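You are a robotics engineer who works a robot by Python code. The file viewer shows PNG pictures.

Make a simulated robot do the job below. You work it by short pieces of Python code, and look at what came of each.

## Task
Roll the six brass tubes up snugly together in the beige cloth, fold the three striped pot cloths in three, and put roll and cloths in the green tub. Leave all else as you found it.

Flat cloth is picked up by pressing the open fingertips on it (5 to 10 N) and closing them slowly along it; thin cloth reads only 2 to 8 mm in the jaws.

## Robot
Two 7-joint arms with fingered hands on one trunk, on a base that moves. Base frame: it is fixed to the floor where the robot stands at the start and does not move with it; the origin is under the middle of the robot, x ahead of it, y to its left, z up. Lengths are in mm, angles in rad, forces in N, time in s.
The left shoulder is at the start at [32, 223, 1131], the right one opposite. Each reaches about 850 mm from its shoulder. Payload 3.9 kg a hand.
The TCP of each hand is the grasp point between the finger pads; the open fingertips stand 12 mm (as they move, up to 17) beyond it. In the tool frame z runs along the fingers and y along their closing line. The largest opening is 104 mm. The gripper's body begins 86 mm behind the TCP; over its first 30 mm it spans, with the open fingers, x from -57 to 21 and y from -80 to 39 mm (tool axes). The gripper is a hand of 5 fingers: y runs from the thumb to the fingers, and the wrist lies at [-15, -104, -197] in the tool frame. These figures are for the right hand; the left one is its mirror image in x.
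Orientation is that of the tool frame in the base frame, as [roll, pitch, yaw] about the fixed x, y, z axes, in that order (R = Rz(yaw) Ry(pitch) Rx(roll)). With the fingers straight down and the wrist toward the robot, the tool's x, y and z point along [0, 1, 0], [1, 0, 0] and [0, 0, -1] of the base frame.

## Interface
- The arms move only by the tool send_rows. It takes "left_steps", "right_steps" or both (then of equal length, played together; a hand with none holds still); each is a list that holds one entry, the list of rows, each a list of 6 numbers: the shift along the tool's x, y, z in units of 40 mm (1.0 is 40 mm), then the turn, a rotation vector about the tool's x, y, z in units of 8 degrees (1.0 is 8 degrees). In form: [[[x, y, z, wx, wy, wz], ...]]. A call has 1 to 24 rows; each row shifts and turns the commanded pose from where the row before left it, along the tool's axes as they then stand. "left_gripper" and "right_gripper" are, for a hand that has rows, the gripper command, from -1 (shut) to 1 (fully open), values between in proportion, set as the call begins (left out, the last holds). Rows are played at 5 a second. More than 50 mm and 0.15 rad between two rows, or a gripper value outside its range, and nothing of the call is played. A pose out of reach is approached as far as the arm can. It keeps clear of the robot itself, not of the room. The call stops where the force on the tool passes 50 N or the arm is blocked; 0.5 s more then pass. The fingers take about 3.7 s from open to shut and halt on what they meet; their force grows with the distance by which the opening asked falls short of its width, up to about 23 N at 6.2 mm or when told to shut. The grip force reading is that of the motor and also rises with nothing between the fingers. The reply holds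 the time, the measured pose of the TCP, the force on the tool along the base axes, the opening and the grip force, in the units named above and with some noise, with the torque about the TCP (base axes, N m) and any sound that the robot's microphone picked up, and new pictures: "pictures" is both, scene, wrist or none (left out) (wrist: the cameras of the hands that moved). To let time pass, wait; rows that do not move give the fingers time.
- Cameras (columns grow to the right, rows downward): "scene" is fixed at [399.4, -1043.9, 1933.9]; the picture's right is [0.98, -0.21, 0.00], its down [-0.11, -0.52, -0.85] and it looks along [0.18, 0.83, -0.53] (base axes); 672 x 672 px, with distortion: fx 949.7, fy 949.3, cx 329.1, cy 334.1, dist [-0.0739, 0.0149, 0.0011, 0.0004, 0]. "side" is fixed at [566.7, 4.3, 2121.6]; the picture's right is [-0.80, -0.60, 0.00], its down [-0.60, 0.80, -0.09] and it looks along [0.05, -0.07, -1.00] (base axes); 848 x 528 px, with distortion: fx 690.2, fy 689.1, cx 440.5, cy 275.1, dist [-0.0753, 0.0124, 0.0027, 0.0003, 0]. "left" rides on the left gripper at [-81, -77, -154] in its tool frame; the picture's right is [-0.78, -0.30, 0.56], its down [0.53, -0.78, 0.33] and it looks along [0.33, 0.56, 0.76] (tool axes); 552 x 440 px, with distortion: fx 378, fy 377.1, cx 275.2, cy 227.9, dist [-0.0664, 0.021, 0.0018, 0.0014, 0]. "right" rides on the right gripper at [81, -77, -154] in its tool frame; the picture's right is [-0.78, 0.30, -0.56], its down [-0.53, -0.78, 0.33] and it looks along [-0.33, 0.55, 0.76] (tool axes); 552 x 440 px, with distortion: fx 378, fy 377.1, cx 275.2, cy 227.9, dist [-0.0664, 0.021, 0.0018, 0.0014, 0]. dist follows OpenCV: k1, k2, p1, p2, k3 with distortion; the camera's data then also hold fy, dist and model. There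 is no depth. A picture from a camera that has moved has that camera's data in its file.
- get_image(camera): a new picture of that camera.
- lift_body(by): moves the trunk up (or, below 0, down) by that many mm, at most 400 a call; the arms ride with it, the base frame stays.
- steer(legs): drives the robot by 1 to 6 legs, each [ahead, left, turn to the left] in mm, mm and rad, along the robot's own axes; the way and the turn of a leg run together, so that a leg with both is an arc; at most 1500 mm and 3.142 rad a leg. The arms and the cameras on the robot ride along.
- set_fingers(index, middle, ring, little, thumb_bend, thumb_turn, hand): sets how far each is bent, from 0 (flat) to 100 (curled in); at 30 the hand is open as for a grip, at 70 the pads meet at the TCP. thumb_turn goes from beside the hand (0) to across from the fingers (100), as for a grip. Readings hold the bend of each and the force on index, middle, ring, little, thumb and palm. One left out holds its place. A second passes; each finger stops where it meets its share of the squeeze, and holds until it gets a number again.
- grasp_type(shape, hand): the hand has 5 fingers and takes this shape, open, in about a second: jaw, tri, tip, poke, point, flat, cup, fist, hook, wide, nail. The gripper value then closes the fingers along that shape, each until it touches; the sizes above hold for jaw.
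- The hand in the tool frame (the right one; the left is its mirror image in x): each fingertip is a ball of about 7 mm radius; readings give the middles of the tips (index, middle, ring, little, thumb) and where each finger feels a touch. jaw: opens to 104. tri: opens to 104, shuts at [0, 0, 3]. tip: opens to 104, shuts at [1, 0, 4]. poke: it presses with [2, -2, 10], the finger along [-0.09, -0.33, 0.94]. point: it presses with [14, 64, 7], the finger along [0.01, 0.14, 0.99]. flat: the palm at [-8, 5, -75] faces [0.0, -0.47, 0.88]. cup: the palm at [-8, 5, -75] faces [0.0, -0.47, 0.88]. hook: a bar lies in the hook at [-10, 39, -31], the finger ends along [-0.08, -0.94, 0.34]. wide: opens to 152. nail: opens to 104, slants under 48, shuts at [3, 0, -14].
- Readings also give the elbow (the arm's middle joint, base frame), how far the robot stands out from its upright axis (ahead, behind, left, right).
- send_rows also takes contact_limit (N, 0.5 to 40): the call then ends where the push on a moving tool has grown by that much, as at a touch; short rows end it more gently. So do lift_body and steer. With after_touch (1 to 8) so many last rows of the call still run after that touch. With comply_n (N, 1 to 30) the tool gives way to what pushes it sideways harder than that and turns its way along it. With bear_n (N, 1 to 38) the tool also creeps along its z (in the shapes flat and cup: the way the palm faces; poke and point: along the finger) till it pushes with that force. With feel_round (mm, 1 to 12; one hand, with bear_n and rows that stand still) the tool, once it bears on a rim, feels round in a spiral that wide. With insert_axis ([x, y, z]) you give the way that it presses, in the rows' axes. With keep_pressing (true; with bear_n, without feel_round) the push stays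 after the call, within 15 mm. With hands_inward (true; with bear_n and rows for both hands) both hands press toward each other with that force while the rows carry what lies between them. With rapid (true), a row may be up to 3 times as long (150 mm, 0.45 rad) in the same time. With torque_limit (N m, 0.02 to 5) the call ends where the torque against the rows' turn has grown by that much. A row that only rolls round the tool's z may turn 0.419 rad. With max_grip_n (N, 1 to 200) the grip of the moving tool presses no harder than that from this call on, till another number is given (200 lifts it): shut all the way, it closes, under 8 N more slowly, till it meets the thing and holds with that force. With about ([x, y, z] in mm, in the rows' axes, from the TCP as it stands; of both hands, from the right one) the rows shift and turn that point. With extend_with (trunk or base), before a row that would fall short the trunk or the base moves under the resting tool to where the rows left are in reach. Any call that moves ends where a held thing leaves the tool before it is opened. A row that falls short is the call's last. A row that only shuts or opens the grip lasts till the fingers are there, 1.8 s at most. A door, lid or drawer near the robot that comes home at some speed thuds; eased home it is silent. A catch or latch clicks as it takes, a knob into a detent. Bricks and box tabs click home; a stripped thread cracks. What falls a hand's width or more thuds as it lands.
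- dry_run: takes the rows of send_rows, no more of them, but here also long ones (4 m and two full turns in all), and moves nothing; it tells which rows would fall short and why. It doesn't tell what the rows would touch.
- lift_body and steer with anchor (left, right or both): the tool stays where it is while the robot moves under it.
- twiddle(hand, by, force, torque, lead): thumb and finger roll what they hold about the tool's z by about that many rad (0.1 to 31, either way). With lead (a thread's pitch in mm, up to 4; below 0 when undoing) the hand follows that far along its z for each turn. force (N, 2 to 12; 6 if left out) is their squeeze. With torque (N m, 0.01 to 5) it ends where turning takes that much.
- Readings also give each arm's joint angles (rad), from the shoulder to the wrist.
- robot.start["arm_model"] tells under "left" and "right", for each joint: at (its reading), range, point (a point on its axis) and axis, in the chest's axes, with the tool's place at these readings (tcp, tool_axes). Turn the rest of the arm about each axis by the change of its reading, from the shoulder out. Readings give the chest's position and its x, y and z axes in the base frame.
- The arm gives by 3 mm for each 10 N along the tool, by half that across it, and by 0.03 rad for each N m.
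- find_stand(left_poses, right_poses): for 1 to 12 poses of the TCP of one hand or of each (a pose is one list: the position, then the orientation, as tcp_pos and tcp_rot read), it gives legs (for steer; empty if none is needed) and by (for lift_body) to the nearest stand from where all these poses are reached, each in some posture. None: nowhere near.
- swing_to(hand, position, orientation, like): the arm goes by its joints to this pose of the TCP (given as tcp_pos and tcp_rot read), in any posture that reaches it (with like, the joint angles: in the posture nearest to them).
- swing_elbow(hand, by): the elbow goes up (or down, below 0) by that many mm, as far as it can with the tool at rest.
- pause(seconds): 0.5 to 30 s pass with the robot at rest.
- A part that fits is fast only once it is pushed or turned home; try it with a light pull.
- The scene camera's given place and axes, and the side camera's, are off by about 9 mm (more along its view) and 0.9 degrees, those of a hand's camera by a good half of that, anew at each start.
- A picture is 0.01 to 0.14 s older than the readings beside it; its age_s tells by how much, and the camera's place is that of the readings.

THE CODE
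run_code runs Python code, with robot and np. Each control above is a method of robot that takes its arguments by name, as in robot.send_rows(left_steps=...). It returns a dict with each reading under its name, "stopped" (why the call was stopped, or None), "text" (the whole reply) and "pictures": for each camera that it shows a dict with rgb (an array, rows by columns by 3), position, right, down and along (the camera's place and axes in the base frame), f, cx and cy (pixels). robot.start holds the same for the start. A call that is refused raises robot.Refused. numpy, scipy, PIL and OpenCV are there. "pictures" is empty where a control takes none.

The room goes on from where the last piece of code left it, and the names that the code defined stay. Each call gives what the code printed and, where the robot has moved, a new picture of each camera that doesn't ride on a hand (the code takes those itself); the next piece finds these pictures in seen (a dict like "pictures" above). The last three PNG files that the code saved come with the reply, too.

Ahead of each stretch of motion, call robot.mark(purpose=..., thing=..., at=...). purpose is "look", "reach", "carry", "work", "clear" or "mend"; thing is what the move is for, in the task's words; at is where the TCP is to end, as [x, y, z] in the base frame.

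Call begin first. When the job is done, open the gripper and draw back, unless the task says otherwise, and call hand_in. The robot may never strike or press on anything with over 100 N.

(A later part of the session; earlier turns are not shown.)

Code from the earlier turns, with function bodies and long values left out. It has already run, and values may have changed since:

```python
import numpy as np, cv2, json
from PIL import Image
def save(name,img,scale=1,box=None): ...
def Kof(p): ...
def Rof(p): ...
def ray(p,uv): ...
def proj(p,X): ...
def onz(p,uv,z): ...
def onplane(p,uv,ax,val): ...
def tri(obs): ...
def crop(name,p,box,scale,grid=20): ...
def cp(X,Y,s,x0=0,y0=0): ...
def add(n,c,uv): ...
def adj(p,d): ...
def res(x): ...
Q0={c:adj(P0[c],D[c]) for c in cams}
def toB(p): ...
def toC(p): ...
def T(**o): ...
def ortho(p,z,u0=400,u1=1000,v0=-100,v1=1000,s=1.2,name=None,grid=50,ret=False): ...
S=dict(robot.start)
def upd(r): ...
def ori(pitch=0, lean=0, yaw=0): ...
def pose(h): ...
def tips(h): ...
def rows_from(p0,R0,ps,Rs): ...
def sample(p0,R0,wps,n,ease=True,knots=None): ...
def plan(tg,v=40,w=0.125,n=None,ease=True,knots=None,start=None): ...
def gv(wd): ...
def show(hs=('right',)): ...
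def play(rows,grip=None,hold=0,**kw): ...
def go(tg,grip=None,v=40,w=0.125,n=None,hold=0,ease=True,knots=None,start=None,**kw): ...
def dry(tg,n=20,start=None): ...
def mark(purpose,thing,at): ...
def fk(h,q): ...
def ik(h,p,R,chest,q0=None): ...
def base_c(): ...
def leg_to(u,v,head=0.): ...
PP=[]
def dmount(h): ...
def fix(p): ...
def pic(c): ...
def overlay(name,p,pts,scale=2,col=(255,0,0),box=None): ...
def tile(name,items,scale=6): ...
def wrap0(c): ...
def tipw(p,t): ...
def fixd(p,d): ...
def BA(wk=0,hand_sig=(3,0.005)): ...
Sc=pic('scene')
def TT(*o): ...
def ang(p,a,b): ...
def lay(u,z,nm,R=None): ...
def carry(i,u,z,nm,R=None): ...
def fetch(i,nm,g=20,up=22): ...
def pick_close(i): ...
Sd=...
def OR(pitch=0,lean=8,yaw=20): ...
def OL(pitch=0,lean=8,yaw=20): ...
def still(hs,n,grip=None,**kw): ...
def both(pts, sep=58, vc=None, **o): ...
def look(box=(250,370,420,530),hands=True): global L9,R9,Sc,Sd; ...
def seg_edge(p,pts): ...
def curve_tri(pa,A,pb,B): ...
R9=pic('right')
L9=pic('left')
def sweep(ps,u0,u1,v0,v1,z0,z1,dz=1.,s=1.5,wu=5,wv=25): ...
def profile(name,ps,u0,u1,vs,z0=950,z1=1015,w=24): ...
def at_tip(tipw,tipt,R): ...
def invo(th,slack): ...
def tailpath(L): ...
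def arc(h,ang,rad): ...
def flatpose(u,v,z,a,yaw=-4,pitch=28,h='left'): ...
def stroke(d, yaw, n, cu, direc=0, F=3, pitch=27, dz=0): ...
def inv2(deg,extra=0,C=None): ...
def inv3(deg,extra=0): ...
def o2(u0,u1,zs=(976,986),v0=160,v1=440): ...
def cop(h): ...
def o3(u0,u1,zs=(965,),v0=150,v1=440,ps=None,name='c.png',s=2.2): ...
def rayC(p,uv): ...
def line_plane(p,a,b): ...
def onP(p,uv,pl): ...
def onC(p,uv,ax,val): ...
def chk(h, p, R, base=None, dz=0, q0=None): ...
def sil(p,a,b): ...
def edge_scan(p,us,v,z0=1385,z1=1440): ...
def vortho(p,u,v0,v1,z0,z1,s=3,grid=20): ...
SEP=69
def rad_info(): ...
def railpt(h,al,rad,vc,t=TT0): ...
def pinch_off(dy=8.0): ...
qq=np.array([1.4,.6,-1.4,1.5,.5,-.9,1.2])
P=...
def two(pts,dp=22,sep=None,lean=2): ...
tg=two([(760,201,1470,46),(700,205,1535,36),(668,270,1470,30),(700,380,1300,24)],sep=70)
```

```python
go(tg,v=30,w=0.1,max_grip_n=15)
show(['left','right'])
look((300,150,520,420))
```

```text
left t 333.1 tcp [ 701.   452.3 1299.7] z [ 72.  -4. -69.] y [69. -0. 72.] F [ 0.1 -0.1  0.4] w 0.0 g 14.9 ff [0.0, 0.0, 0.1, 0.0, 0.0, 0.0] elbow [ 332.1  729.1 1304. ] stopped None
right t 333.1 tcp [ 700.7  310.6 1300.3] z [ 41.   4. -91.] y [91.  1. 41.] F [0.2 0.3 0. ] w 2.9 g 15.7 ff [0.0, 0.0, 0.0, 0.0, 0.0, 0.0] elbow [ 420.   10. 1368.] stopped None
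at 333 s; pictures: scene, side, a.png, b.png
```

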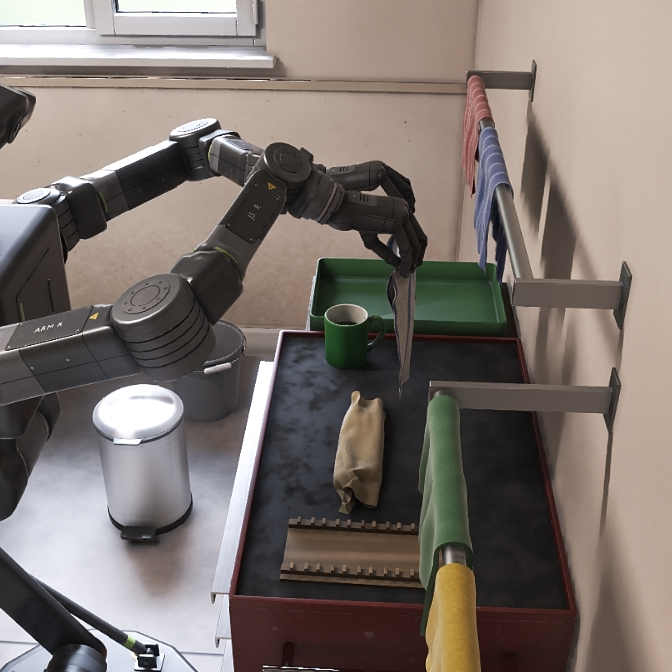

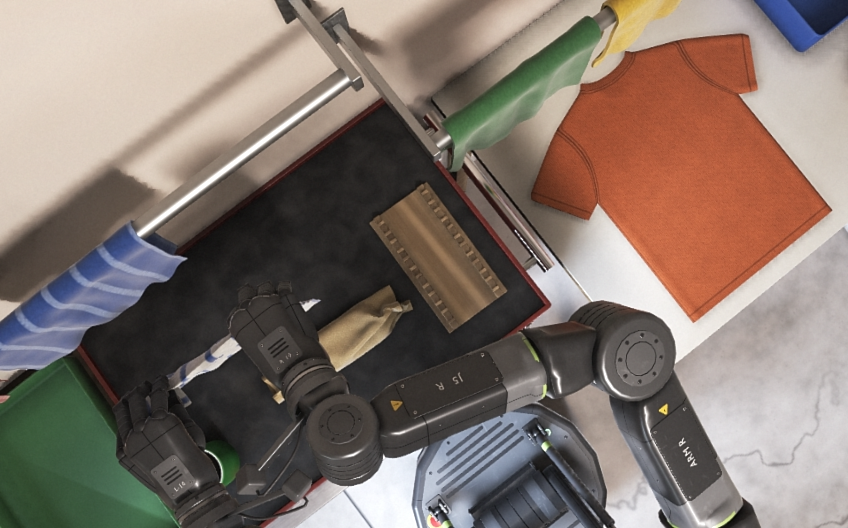

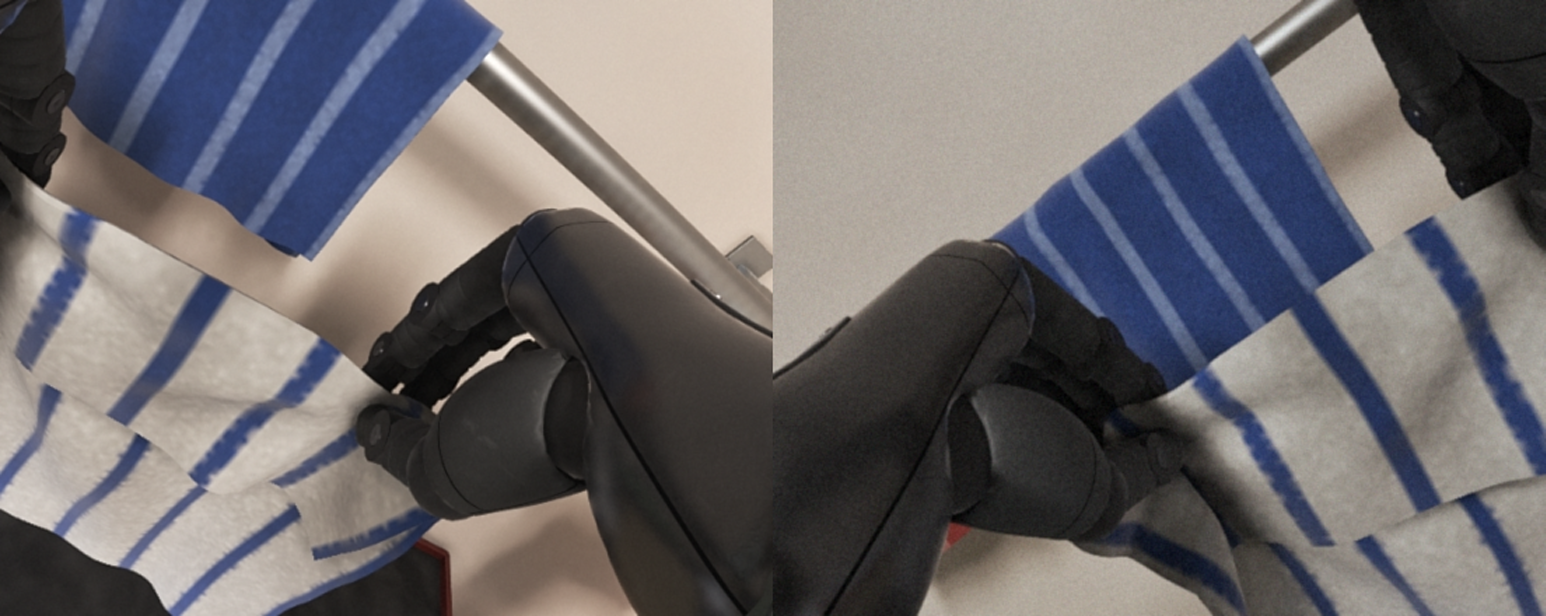

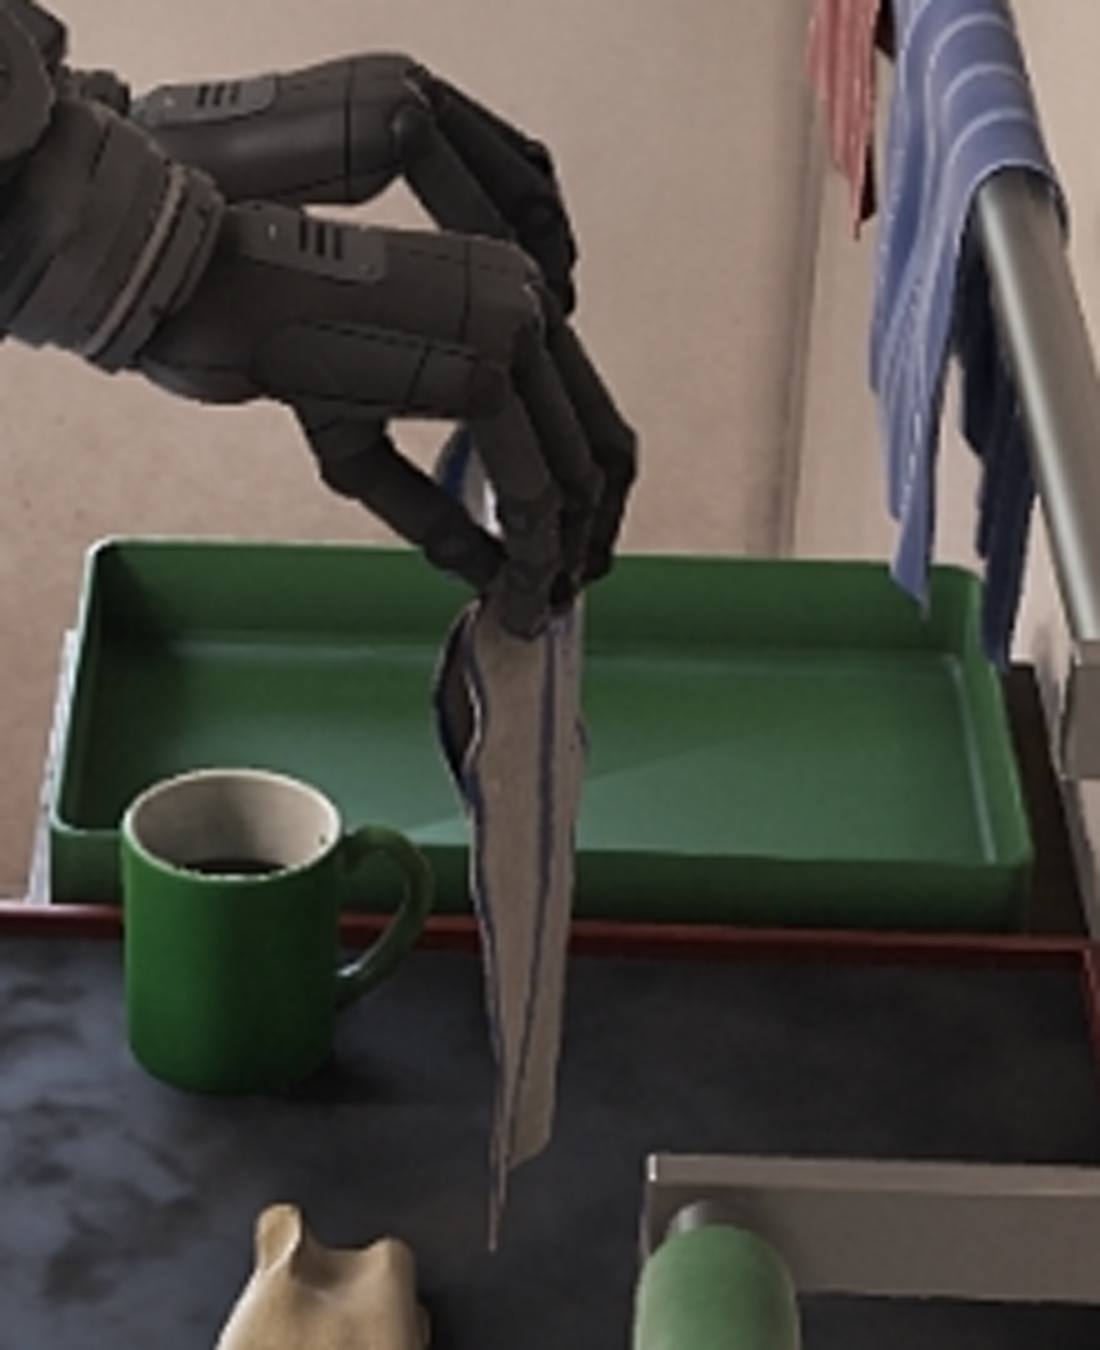

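```python
print(onC(Sc,(398.6,400),1,268))
Image.fromarray(np.vstack([vortho(p,705,220,540,1060,1340,s=2.6) for p in (R9,L9)])).save('a.png')
# mug rim
print('mug',onC(Sc,(346.5,314.5),1,580))
print(toC(R9['position']),toC(L9['position']))
print(leg_to(122,690))
```

```text
[ 700.1  268.  1092.6]
mug [ 608.9  580.  1053. ]
[ 561.7  386.3 1412.3] [ 531.8  372.  1357.5]
[24.84623952100818, 419.57432449448913, -0.008016692563109717]
at 333 s; pictures: a.png
```

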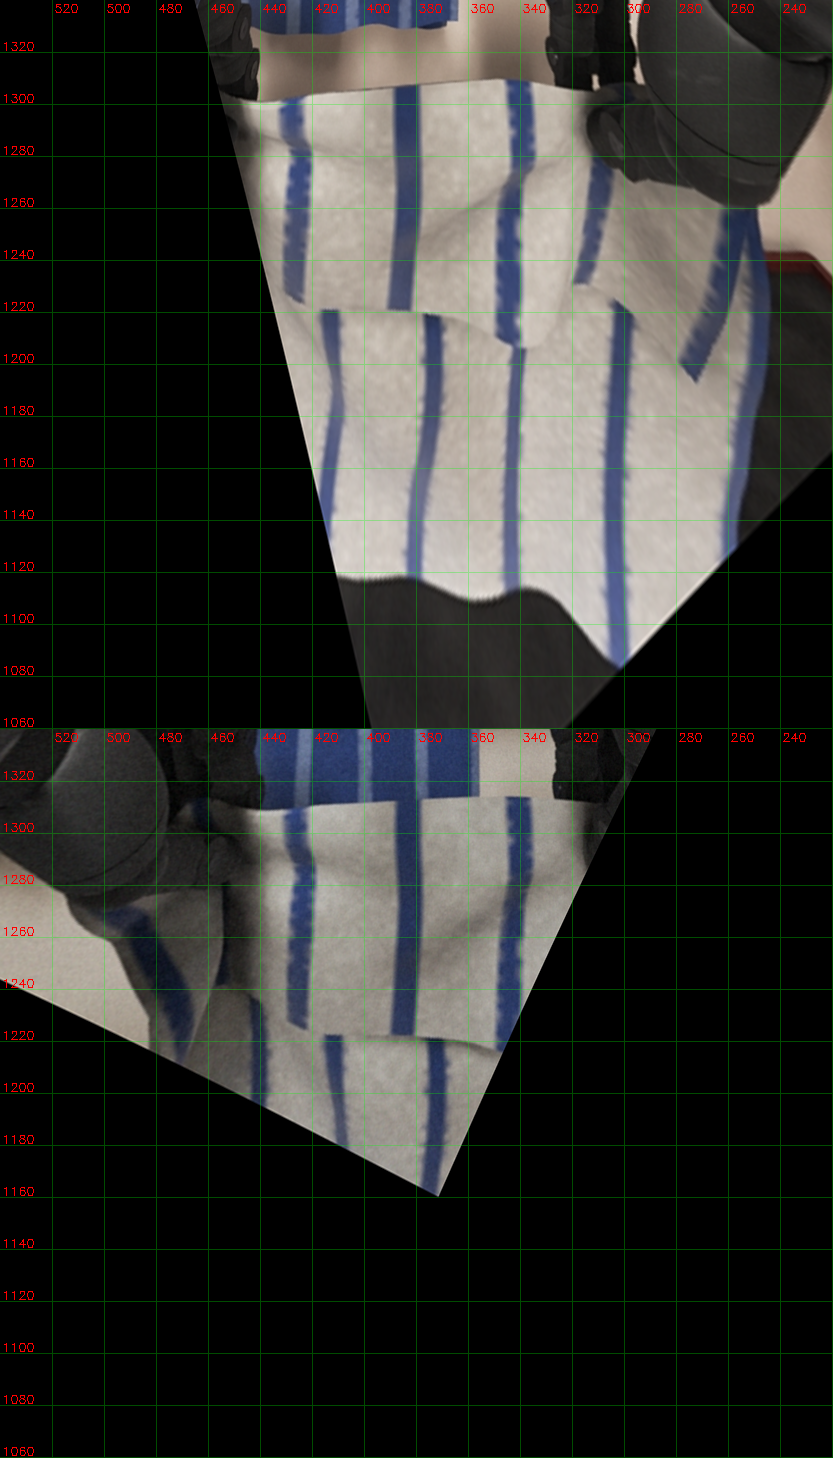

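```python
mark('carry','white striped pot cloth',[725,801,1300])
r=upd(robot.steer(legs=[leg_to(122,690)]))
print(r['text'][:300]);print(base_c())
show(['left','right'])
look((300,130,520,360))
```

```text
t: 336.1
left_tcp_pos: [932.6, 635.1, 1299.8]
left_tcp_rot: [2.336, 0.031, 1.257]
left_ft_force: [0.2, 0.2, 0.6]
left_torque: [-0.03, 0.09, -0.07]
left_width: 0.0
left_grasp_force: 14.8
left_shape: jaw
left_bend: [69.0, 71.0, 69.0, 72.0, 69.0, 100.0]
left_finger forces: [0.1, 0.0, 0.0, 0.0, 0.1, 0.1
(array([121. , 686.6]), np.float64(1.6692563109710346e-05))
left t 336.1 tcp [ 725.9  863.8 1299.8] z [ 72.  -5. -69.] y [69. -1. 72.] F [0.1 0.2 0.6] w 0.0 g 14.8 ff [0.1, 0.0, 0.0, 0.0, 0.1, 0.1] elbow [ 360.9 1140.2 1305. ] stopped None
right t 336.1 tcp [ 724.1  722.  1301. ] z [ 41.   3. -91.] y [91. -0. 41.] F [ 0.1  0.4 -0.1] w 2.9 g 15.3 ff [0.0, 0.1, 0.0, 0.0, 0.0, 0.0] elbow [ 441.1  419.  1368. ] stopped None
at 336 s; pictures: scene, side, a.png, b.png
```

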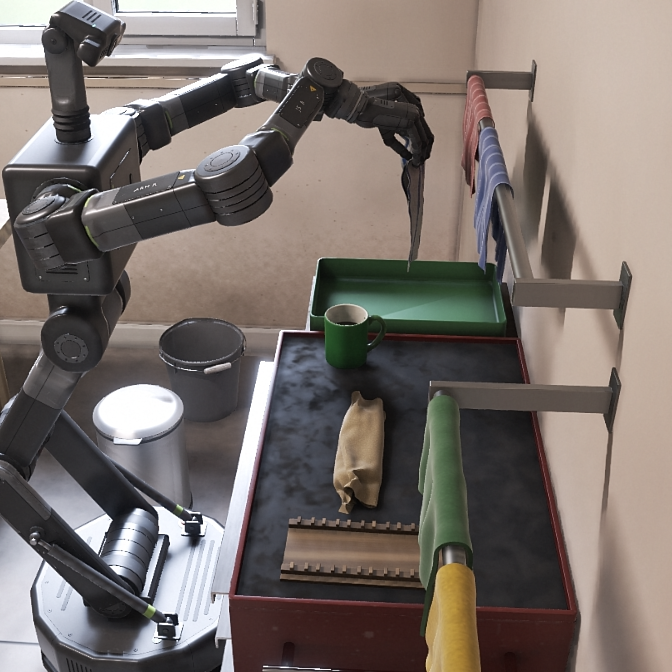

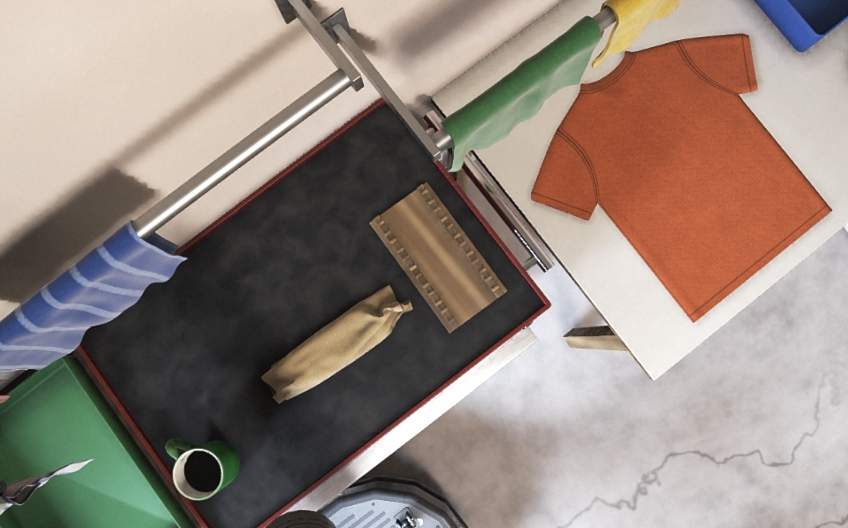

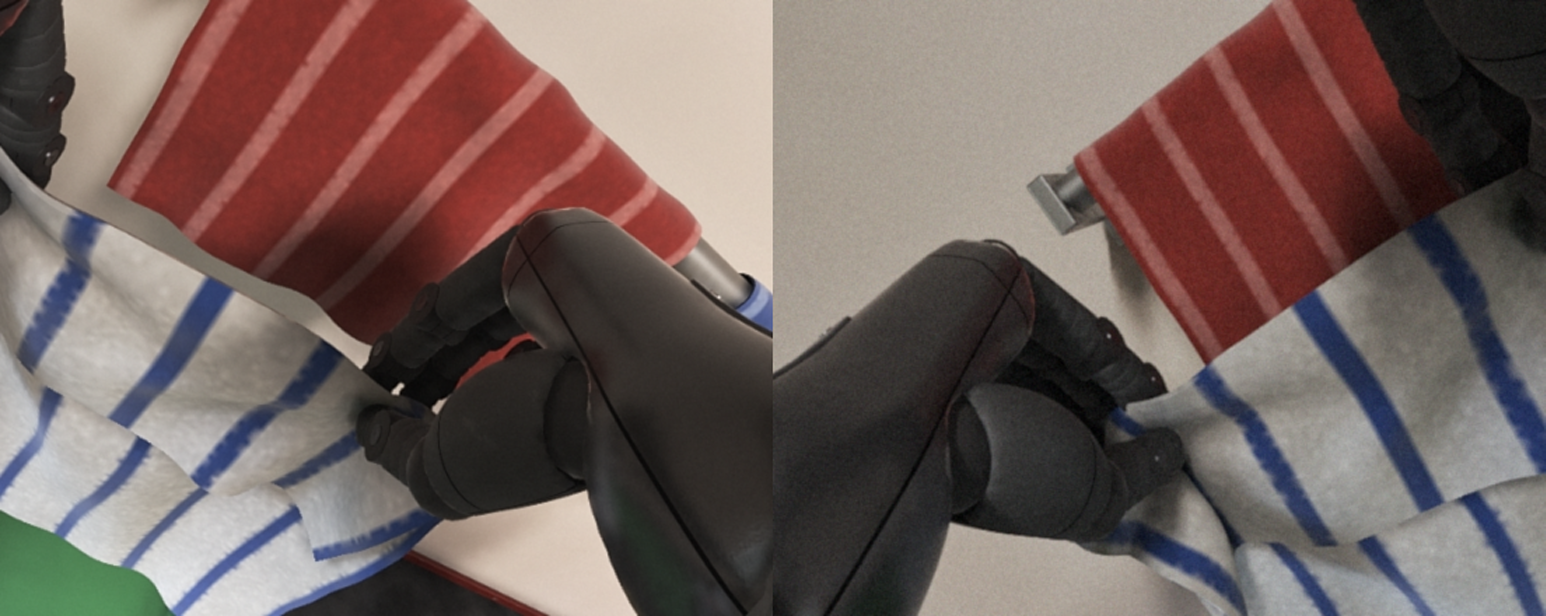

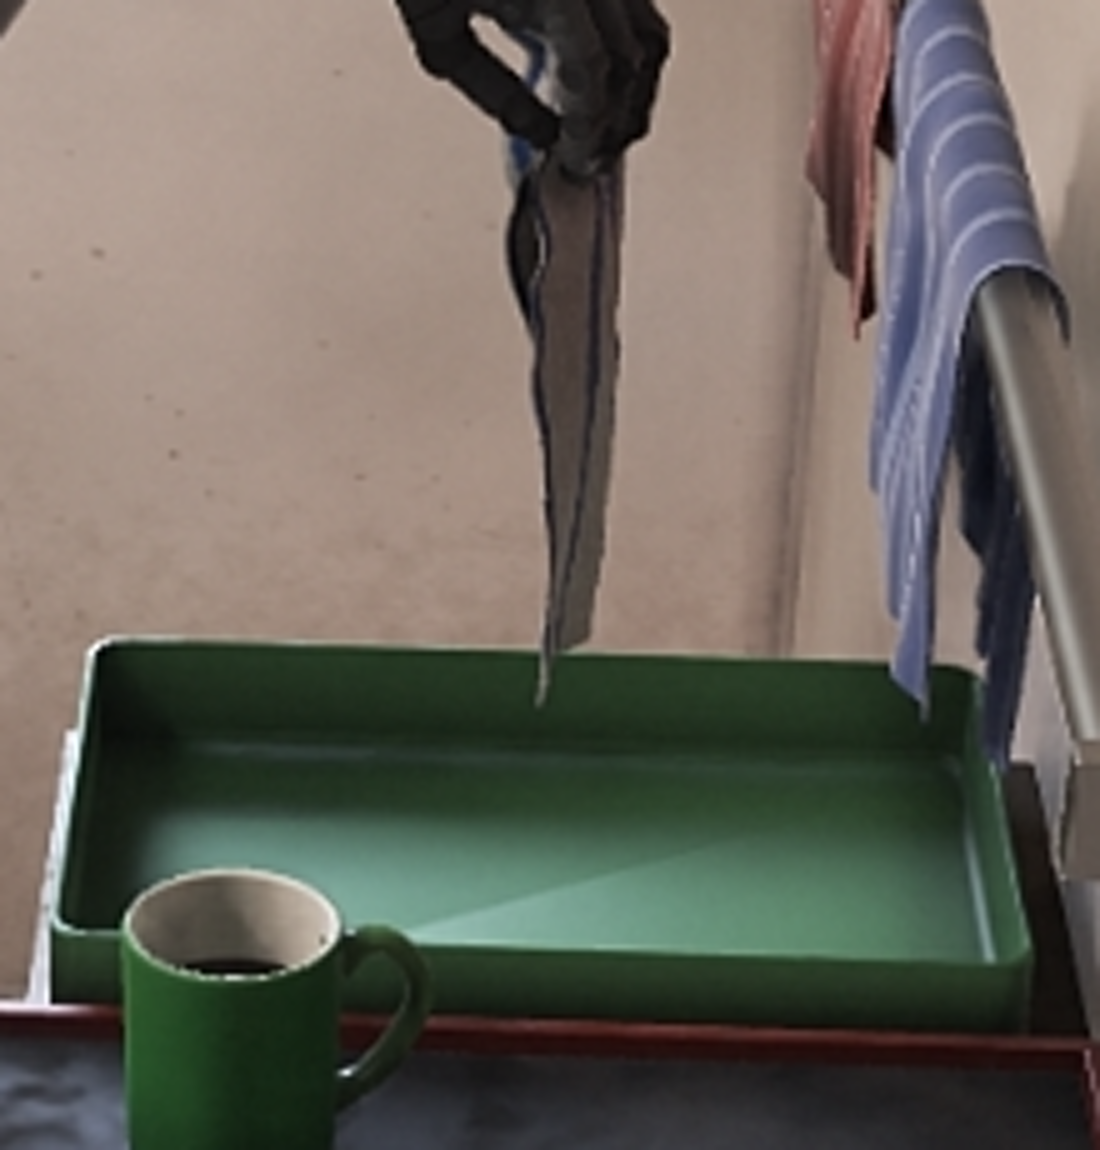

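```python
crop('a.png',Sd,(0,420,140,528),8,grid=10)
print(TT((Sd,(93.5,460)),(Sc,(408,271))))
for uv in [(310.5,313),(318,260),(496,266),(505.5,320)]: print(onC(Sc,uv,2,990))
MUG=np.array([608,580.])
def clear(h,p,R,q0=None,dz=0):
    q,e,el=chk(h,p,R,q0=q0,dz=dz);w=np.array(p)+R@np.array([-15 if h=='right' else 15,-104,-197])
    ps=np.vstack([np.linspace(el,w,30),np.linspace(w,np.array(p)+R@[0,-30,-90],10)])
    dh=np.maximum(np.linalg.norm(ps[:,:2]-MUG,axis=1)-42,0);dv=np.maximum(ps[:,2]-1056,0)
    return q,e,el,np.hypot(dh,dv).min()
q0=np.array(S['right_joint angles']);q1=np.array(S['left_joint angles'])
for u,z,pt in [(770,1150,24),(830,1085,26),(880,1040,30),(860,1025,25),(820,995,18),(790,962,15),(700,962,12),(620,962,10)]:
    q0,e,el,c=clear('right',[u,803-70,z],OR(pt,2,0),q0);q1,e1,el1=chk('left',[u,873,z],OL(pt+22,2,0),q0=q1)
    print(u,z,pt,q0.round(2),round(e,1),el.round(),'axis-to-mug',round(c),'| left',round(e1,1),el1.round())
```

```text
(array([ 717.8,  675.9, 1093.9]), [[-0.5, -0.5], [-0.5, 0.1]])
[535.1 687.4 990. ]
[534.3 910.  990. ]
[912.1 906.1 990. ]
[910.1 683.9 990. ]
770 1150 24 [ 1.6  0.1 -1.6  1.3  0.6 -1.2  1.4] 0.0 [ 462.  439. 1287.] axis-to-mug 214 | left 0.0 [ 375. 1137. 1229.]
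830 1085 26 [ 1.5  0.  -1.7  1.   0.5 -1.   1.4] 0.0 [ 464.  474. 1246.] axis-to-mug 170 | left 0.0 [ 398. 1101. 1190.]
880 1040 30 [ 1.4 -0.1 -1.7  0.6  0.4 -0.7  1.4] 0.0 [ 456.  529. 1213.] axis-to-mug 124 | left 0.0 [ 415. 1054. 1157.]
860 1025 25 [ 1.4 -0.1 -1.7  0.7  0.5 -0.8  1.4] 0.0 [ 458.  515. 1213.] axis-to-mug 123 | left 0.0 [ 410. 1068. 1164.]
820 995 18 [ 1.4 -0.  -1.7  0.9  0.6 -0.9  1.3] 0.0 [ 460.  491. 1208.] axis-to-mug 113 | left 0.0 [ 399. 1089. 1169.]
790 962 15 [ 1.4  0.  -1.7  1.   0.6 -0.9  1.4] 0.0 [ 458.  478. 1194.] axis-to-mug 92 | left 0.0 [ 389. 1098. 1159.]
700 962 12 [ 1.4  0.2 -1.7  1.4  0.5 -1.2  1.6] 0.0 [ 457.  433. 1197.] axis-to-mug 103 | left 0.0 [ 355. 1140. 1164.]
620 962 10 [ 1.4  0.2 -1.7  1.7  0.5 -1.4  1.7] 0.0 [ 454.  415. 1194.] axis-to-mug 111 | left 0.0 [ 325. 1165. 1165.]
at 336 s; pictures: a.png
```

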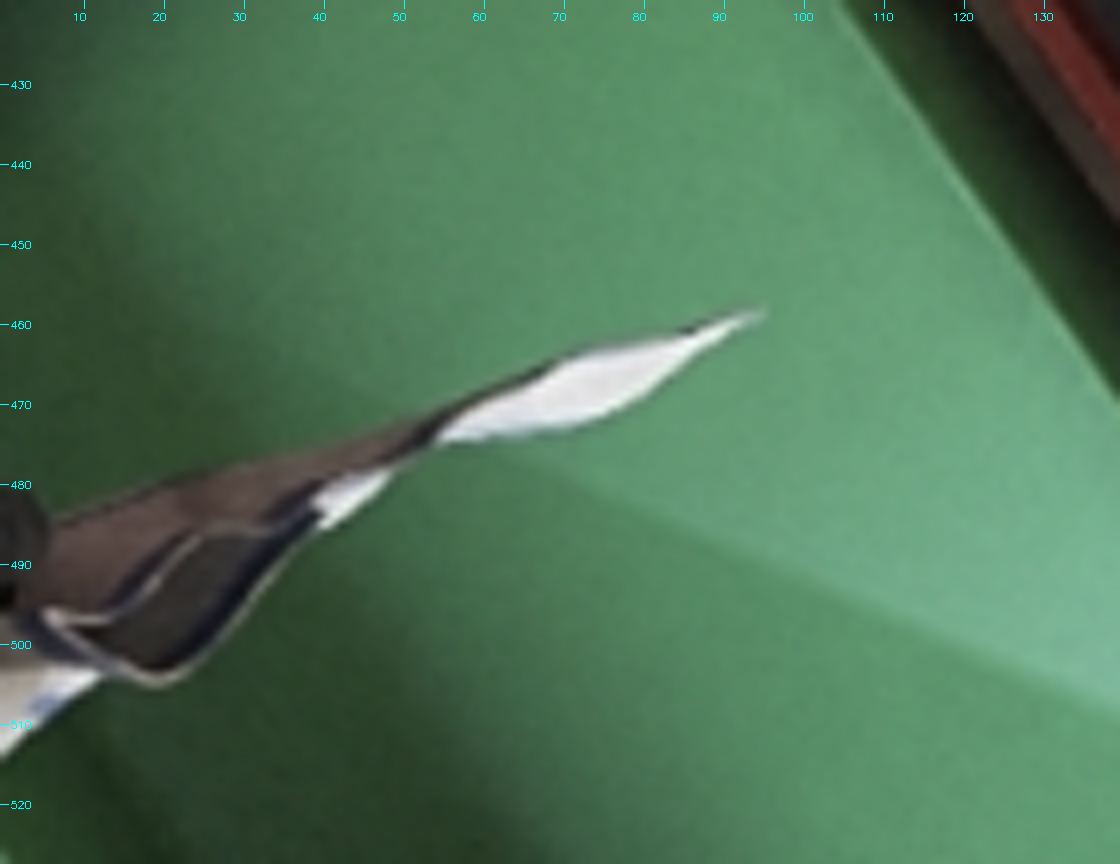

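```python
VT=804
mark('work','white striped pot cloth: fold in three',[885,VT,1042])
tg=two([(748,VT,1205,24),(765,VT,1160,24),(778,VT,1144,24),(803,VT,1128,25),(848,VT,1085,28),(884,VT,1044,30)],sep=70.5)
go(tg,v=20)
show(['left','right'])
look((380,170,530,345))
def tubview(z=943,u0=700,u1=930,name='c.png'):
    row=[]
    for p in (Sd,Sc,R9):
        ortho(p,z,u0,u1,660,940,s=2.2,name=name,grid=20);row.append(np.array(Image.open(name)))
    Image.fromarray(np.hstack(row)).save(name)
tubview()
```

```text
left t 341.8 tcp [ 884.7  871.4 1043.2] z [ 79.  -3. -62.] y [62. -0. 79.] F [0.1 0.2 0.5] w 0.0 g 15.0 ff [0.0, 0.0, 0.0, 0.1, 0.0, 0.0] elbow [ 411.9 1047.5 1155. ] stopped None
right t 341.8 tcp [ 884.3  732.  1043.8] z [ 50.   3. -87.] y [87.  0. 50.] F [ 0.1  0.3 -0.2] w 2.9 g 14.7 ff [0.0, 0.1, 0.0, 0.0, 0.0, 0.1] elbow [ 451.2  530.9 1209. ] stopped None
at 342 s; pictures: scene, side, a.png, b.png, c.png
```

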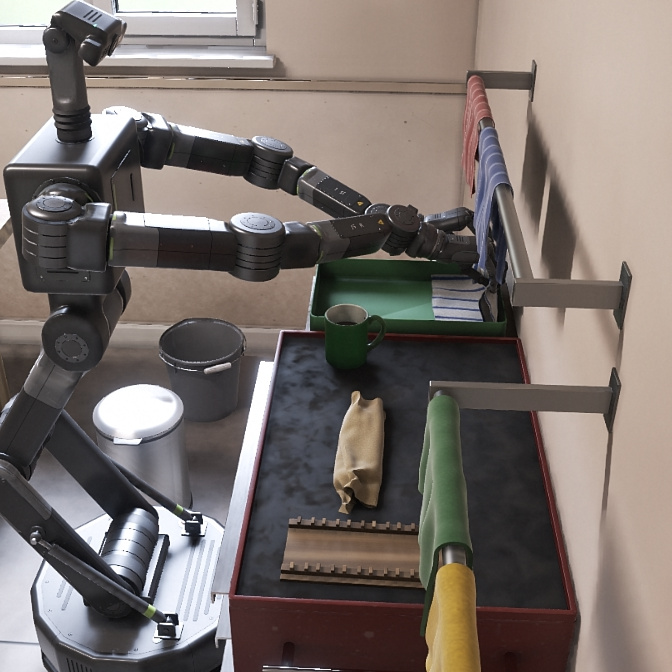

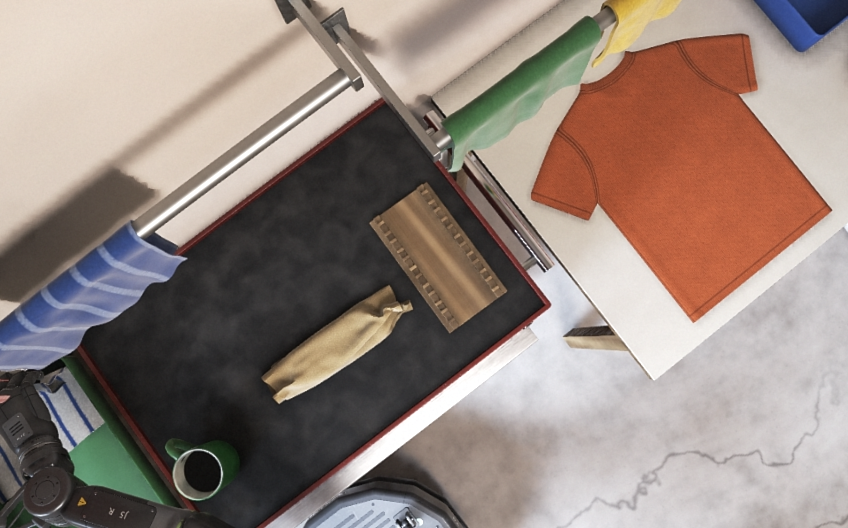

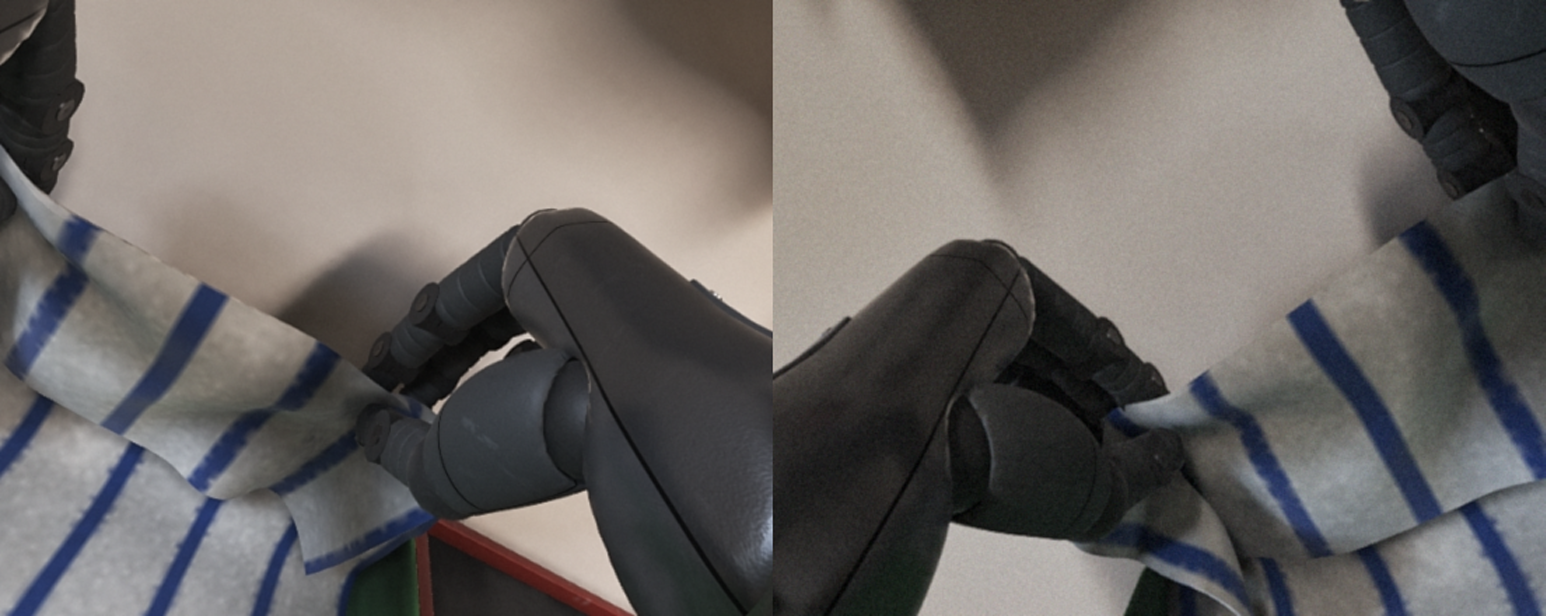

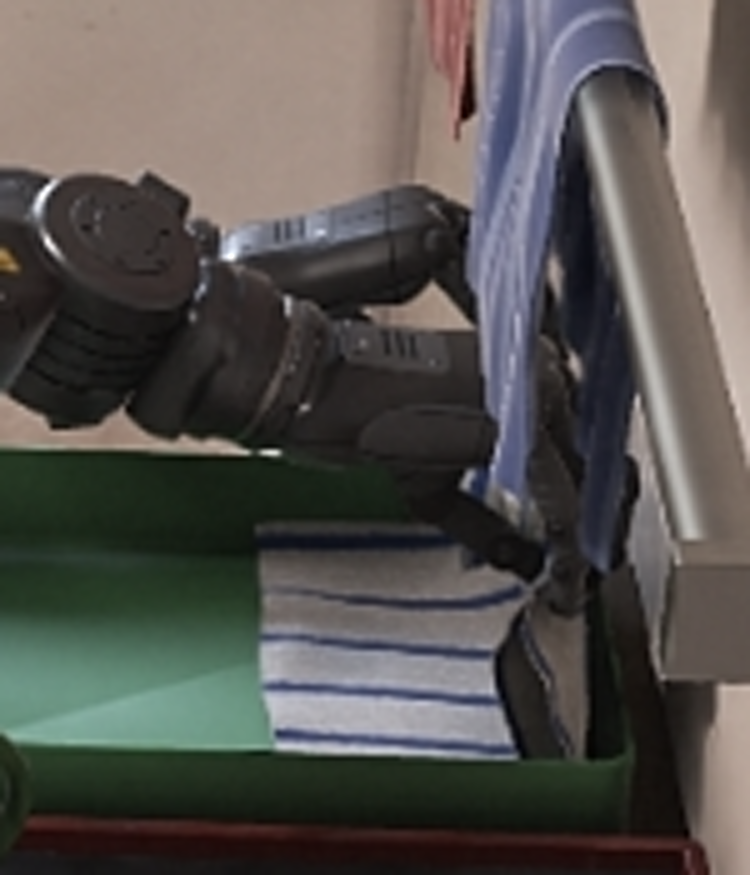

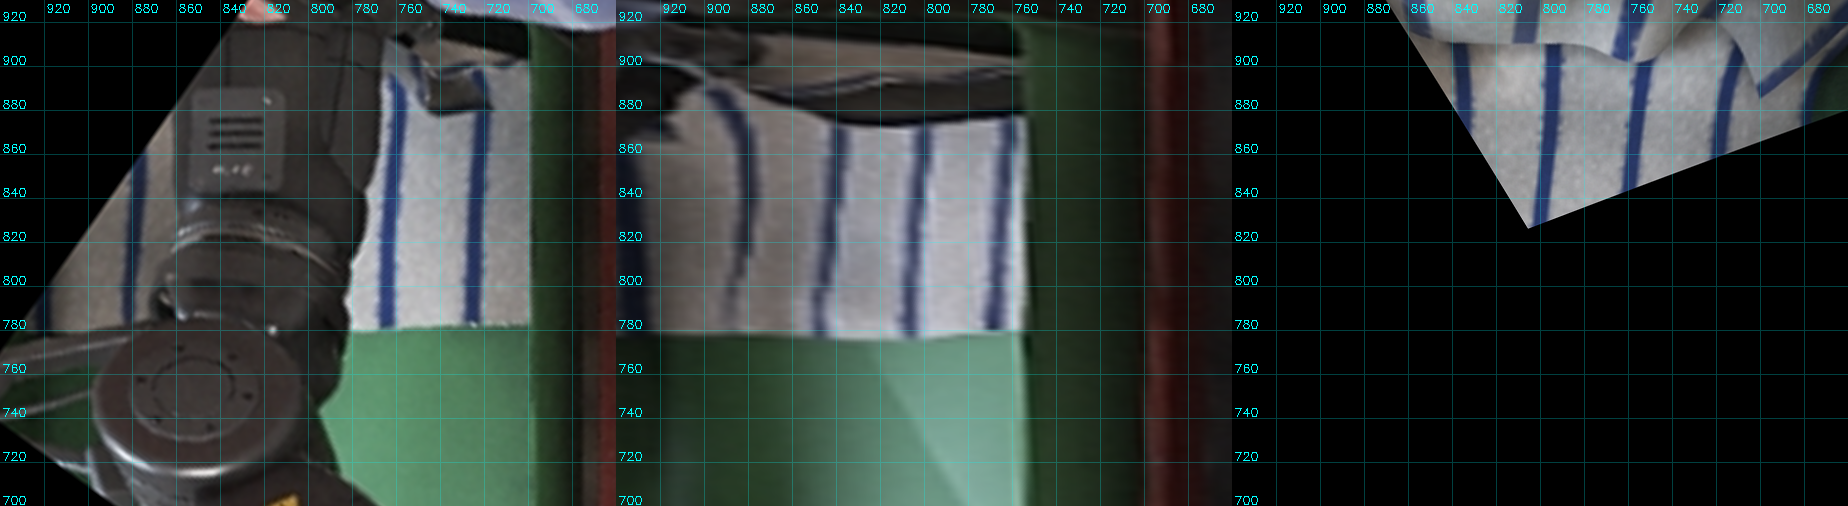

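```python
mark('work','white striped pot cloth: fold in three',[797,802,965])
tg=two([(860,803,1026,26),(828,802,1000,21),(806,801.5,978,18),(797,801.5,966,17)],sep=68.5,lean=1)
go(tg,v=13)
show(['left','right'])
print(tips('left').round(),tips('right').round())
look((380,170,530,345))
tubview(z=948)
```

```text
left t 345.7 tcp [797.  869.8 966.9] z [ 63.  -2. -78.] y [78. -0. 63.] F [ 0.1 -0.4  1.1] w 0.0 g 6.8 ff [0.0, 0.1, 0.1, 0.6, 0.1, 0.0] elbow [ 384.5 1089.7 1151. ] stopped None
right t 345.7 tcp [796.5 733.5 966.2] z [ 29.   2. -96.] y [96. -0. 29.] F [0.2 0.4 0.1] w 0.8 g 6.7 ff [0.1, 0.0, 0.1, 0.2, 0.1, 0.0] elbow [ 452.9  480.5 1183. ] stopped None
[[804. 862. 967.]
 [801. 880. 967.]
 [805. 897. 973.]
 [790. 912. 976.]
 [793. 868. 961.]] [[803. 739. 963.]
 [804. 723. 963.]
 [796. 707. 966.]
 [796. 691. 978.]
 [791. 733. 963.]]
at 346 s; pictures: scene, side, a.png, b.png, c.png
```

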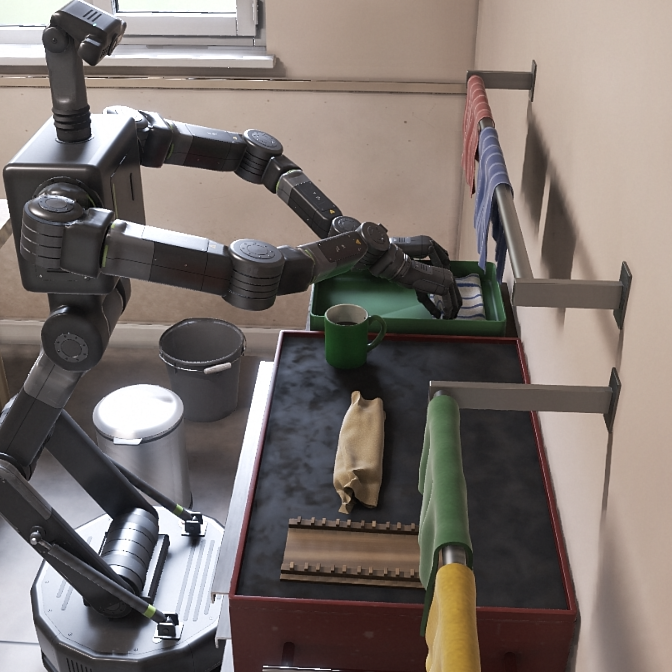

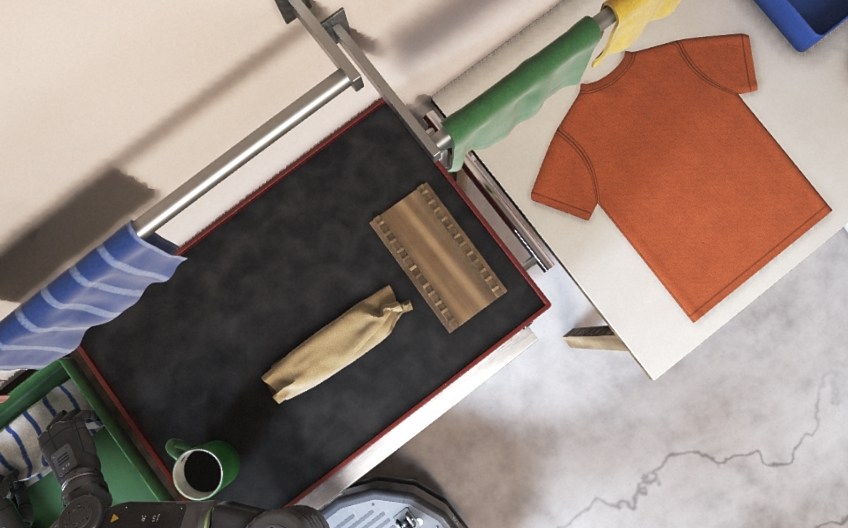

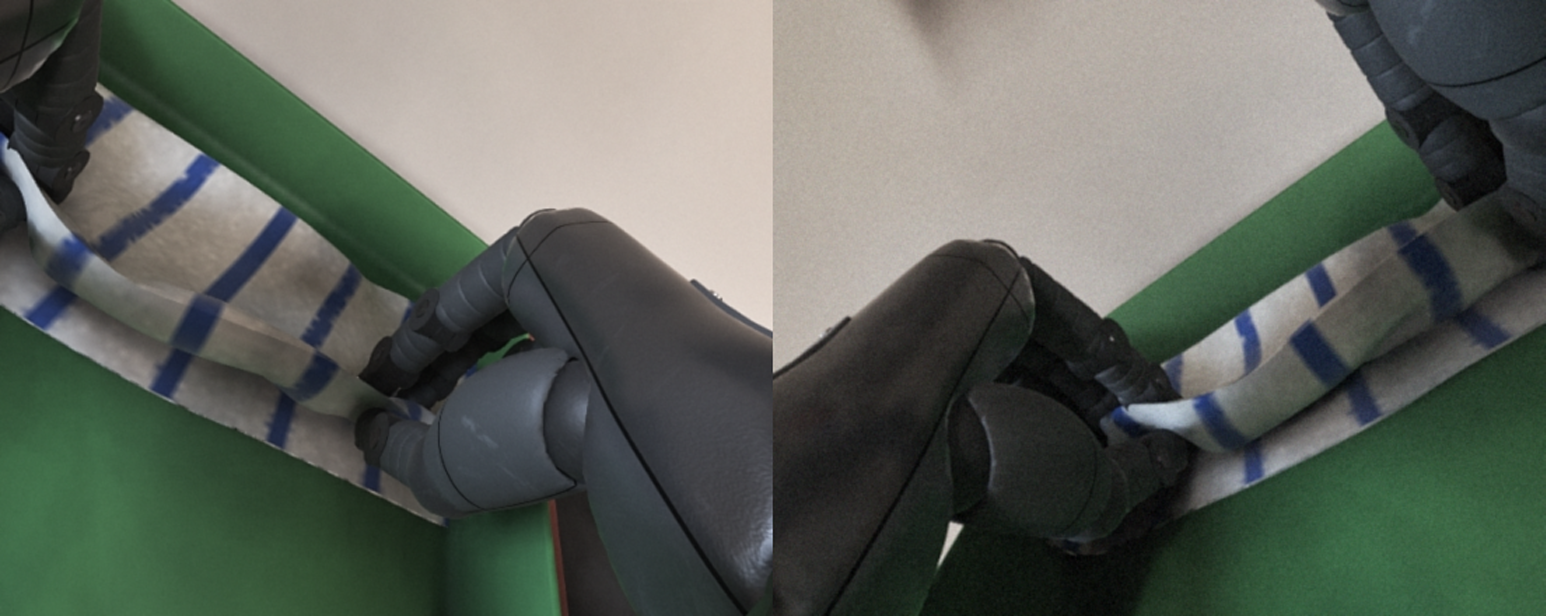

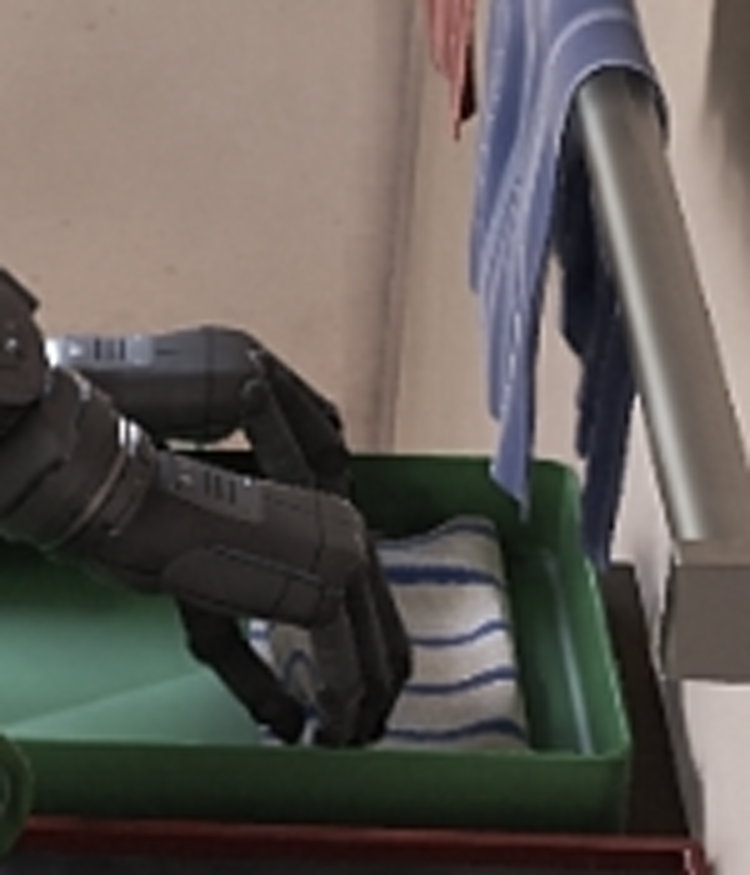

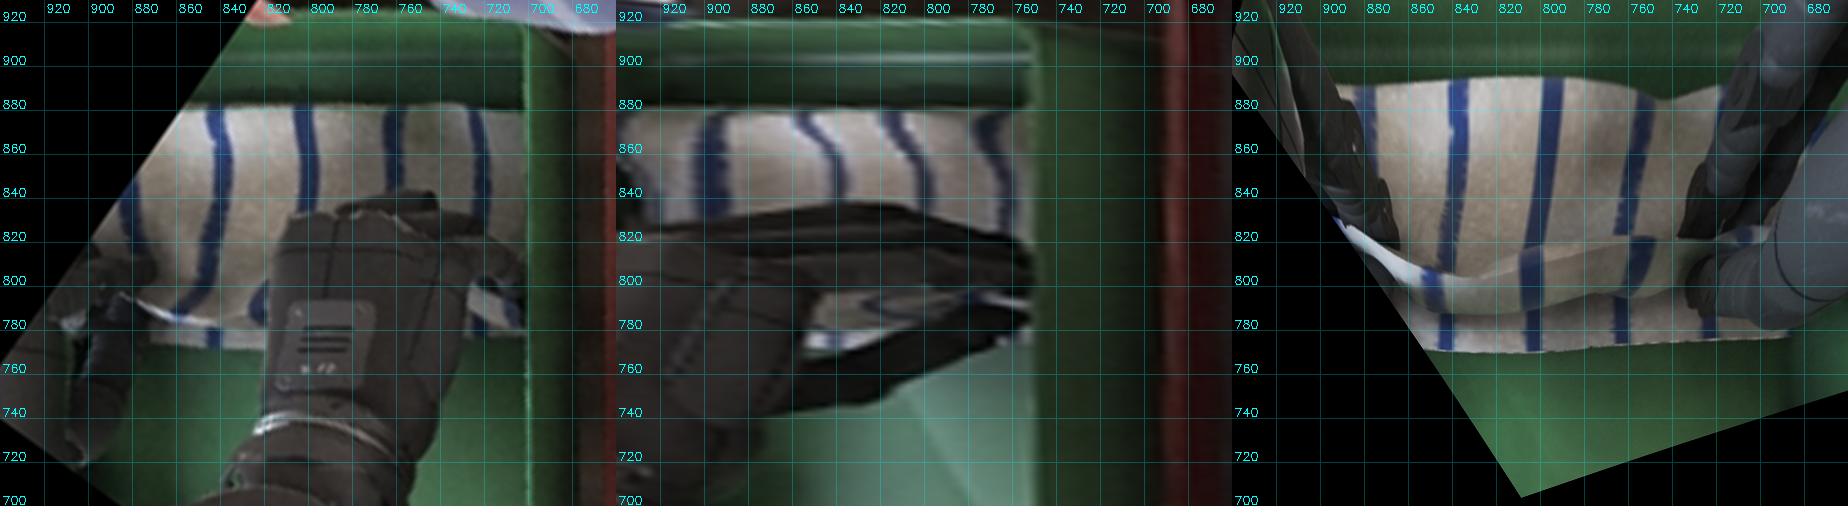

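```python
Rs=[p for p in PP if p['cam']=='right'];Ls=[p for p in PP if p['cam']=='left']
Image.fromarray(np.vstack([vortho(p,821,560,900,1230,1430,s=2.6) for p in (Rs[-3],Ls[-3])])).save('a.png')
Image.fromarray(np.vstack([vortho(p,821,300,640,1230,1430,s=2.6) for p in (Rs[-4],Ls[-4])])).save('b.png')
crop('c.png',Sc,(450,60,530,300),6,grid=10)
print([toC(p['position']) for p in (Rs[-3],Ls[-3],Rs[-4],Ls[-4])])
```

```text
[array([ 586. ,  797.9, 1412.7]), array([ 556.2,  781.8, 1357.7]), array([ 561.7,  386.3, 1412.3]), array([ 531.8,  372. , 1357.5])]
at 346 s; pictures: a.png, b.png, c.png
```

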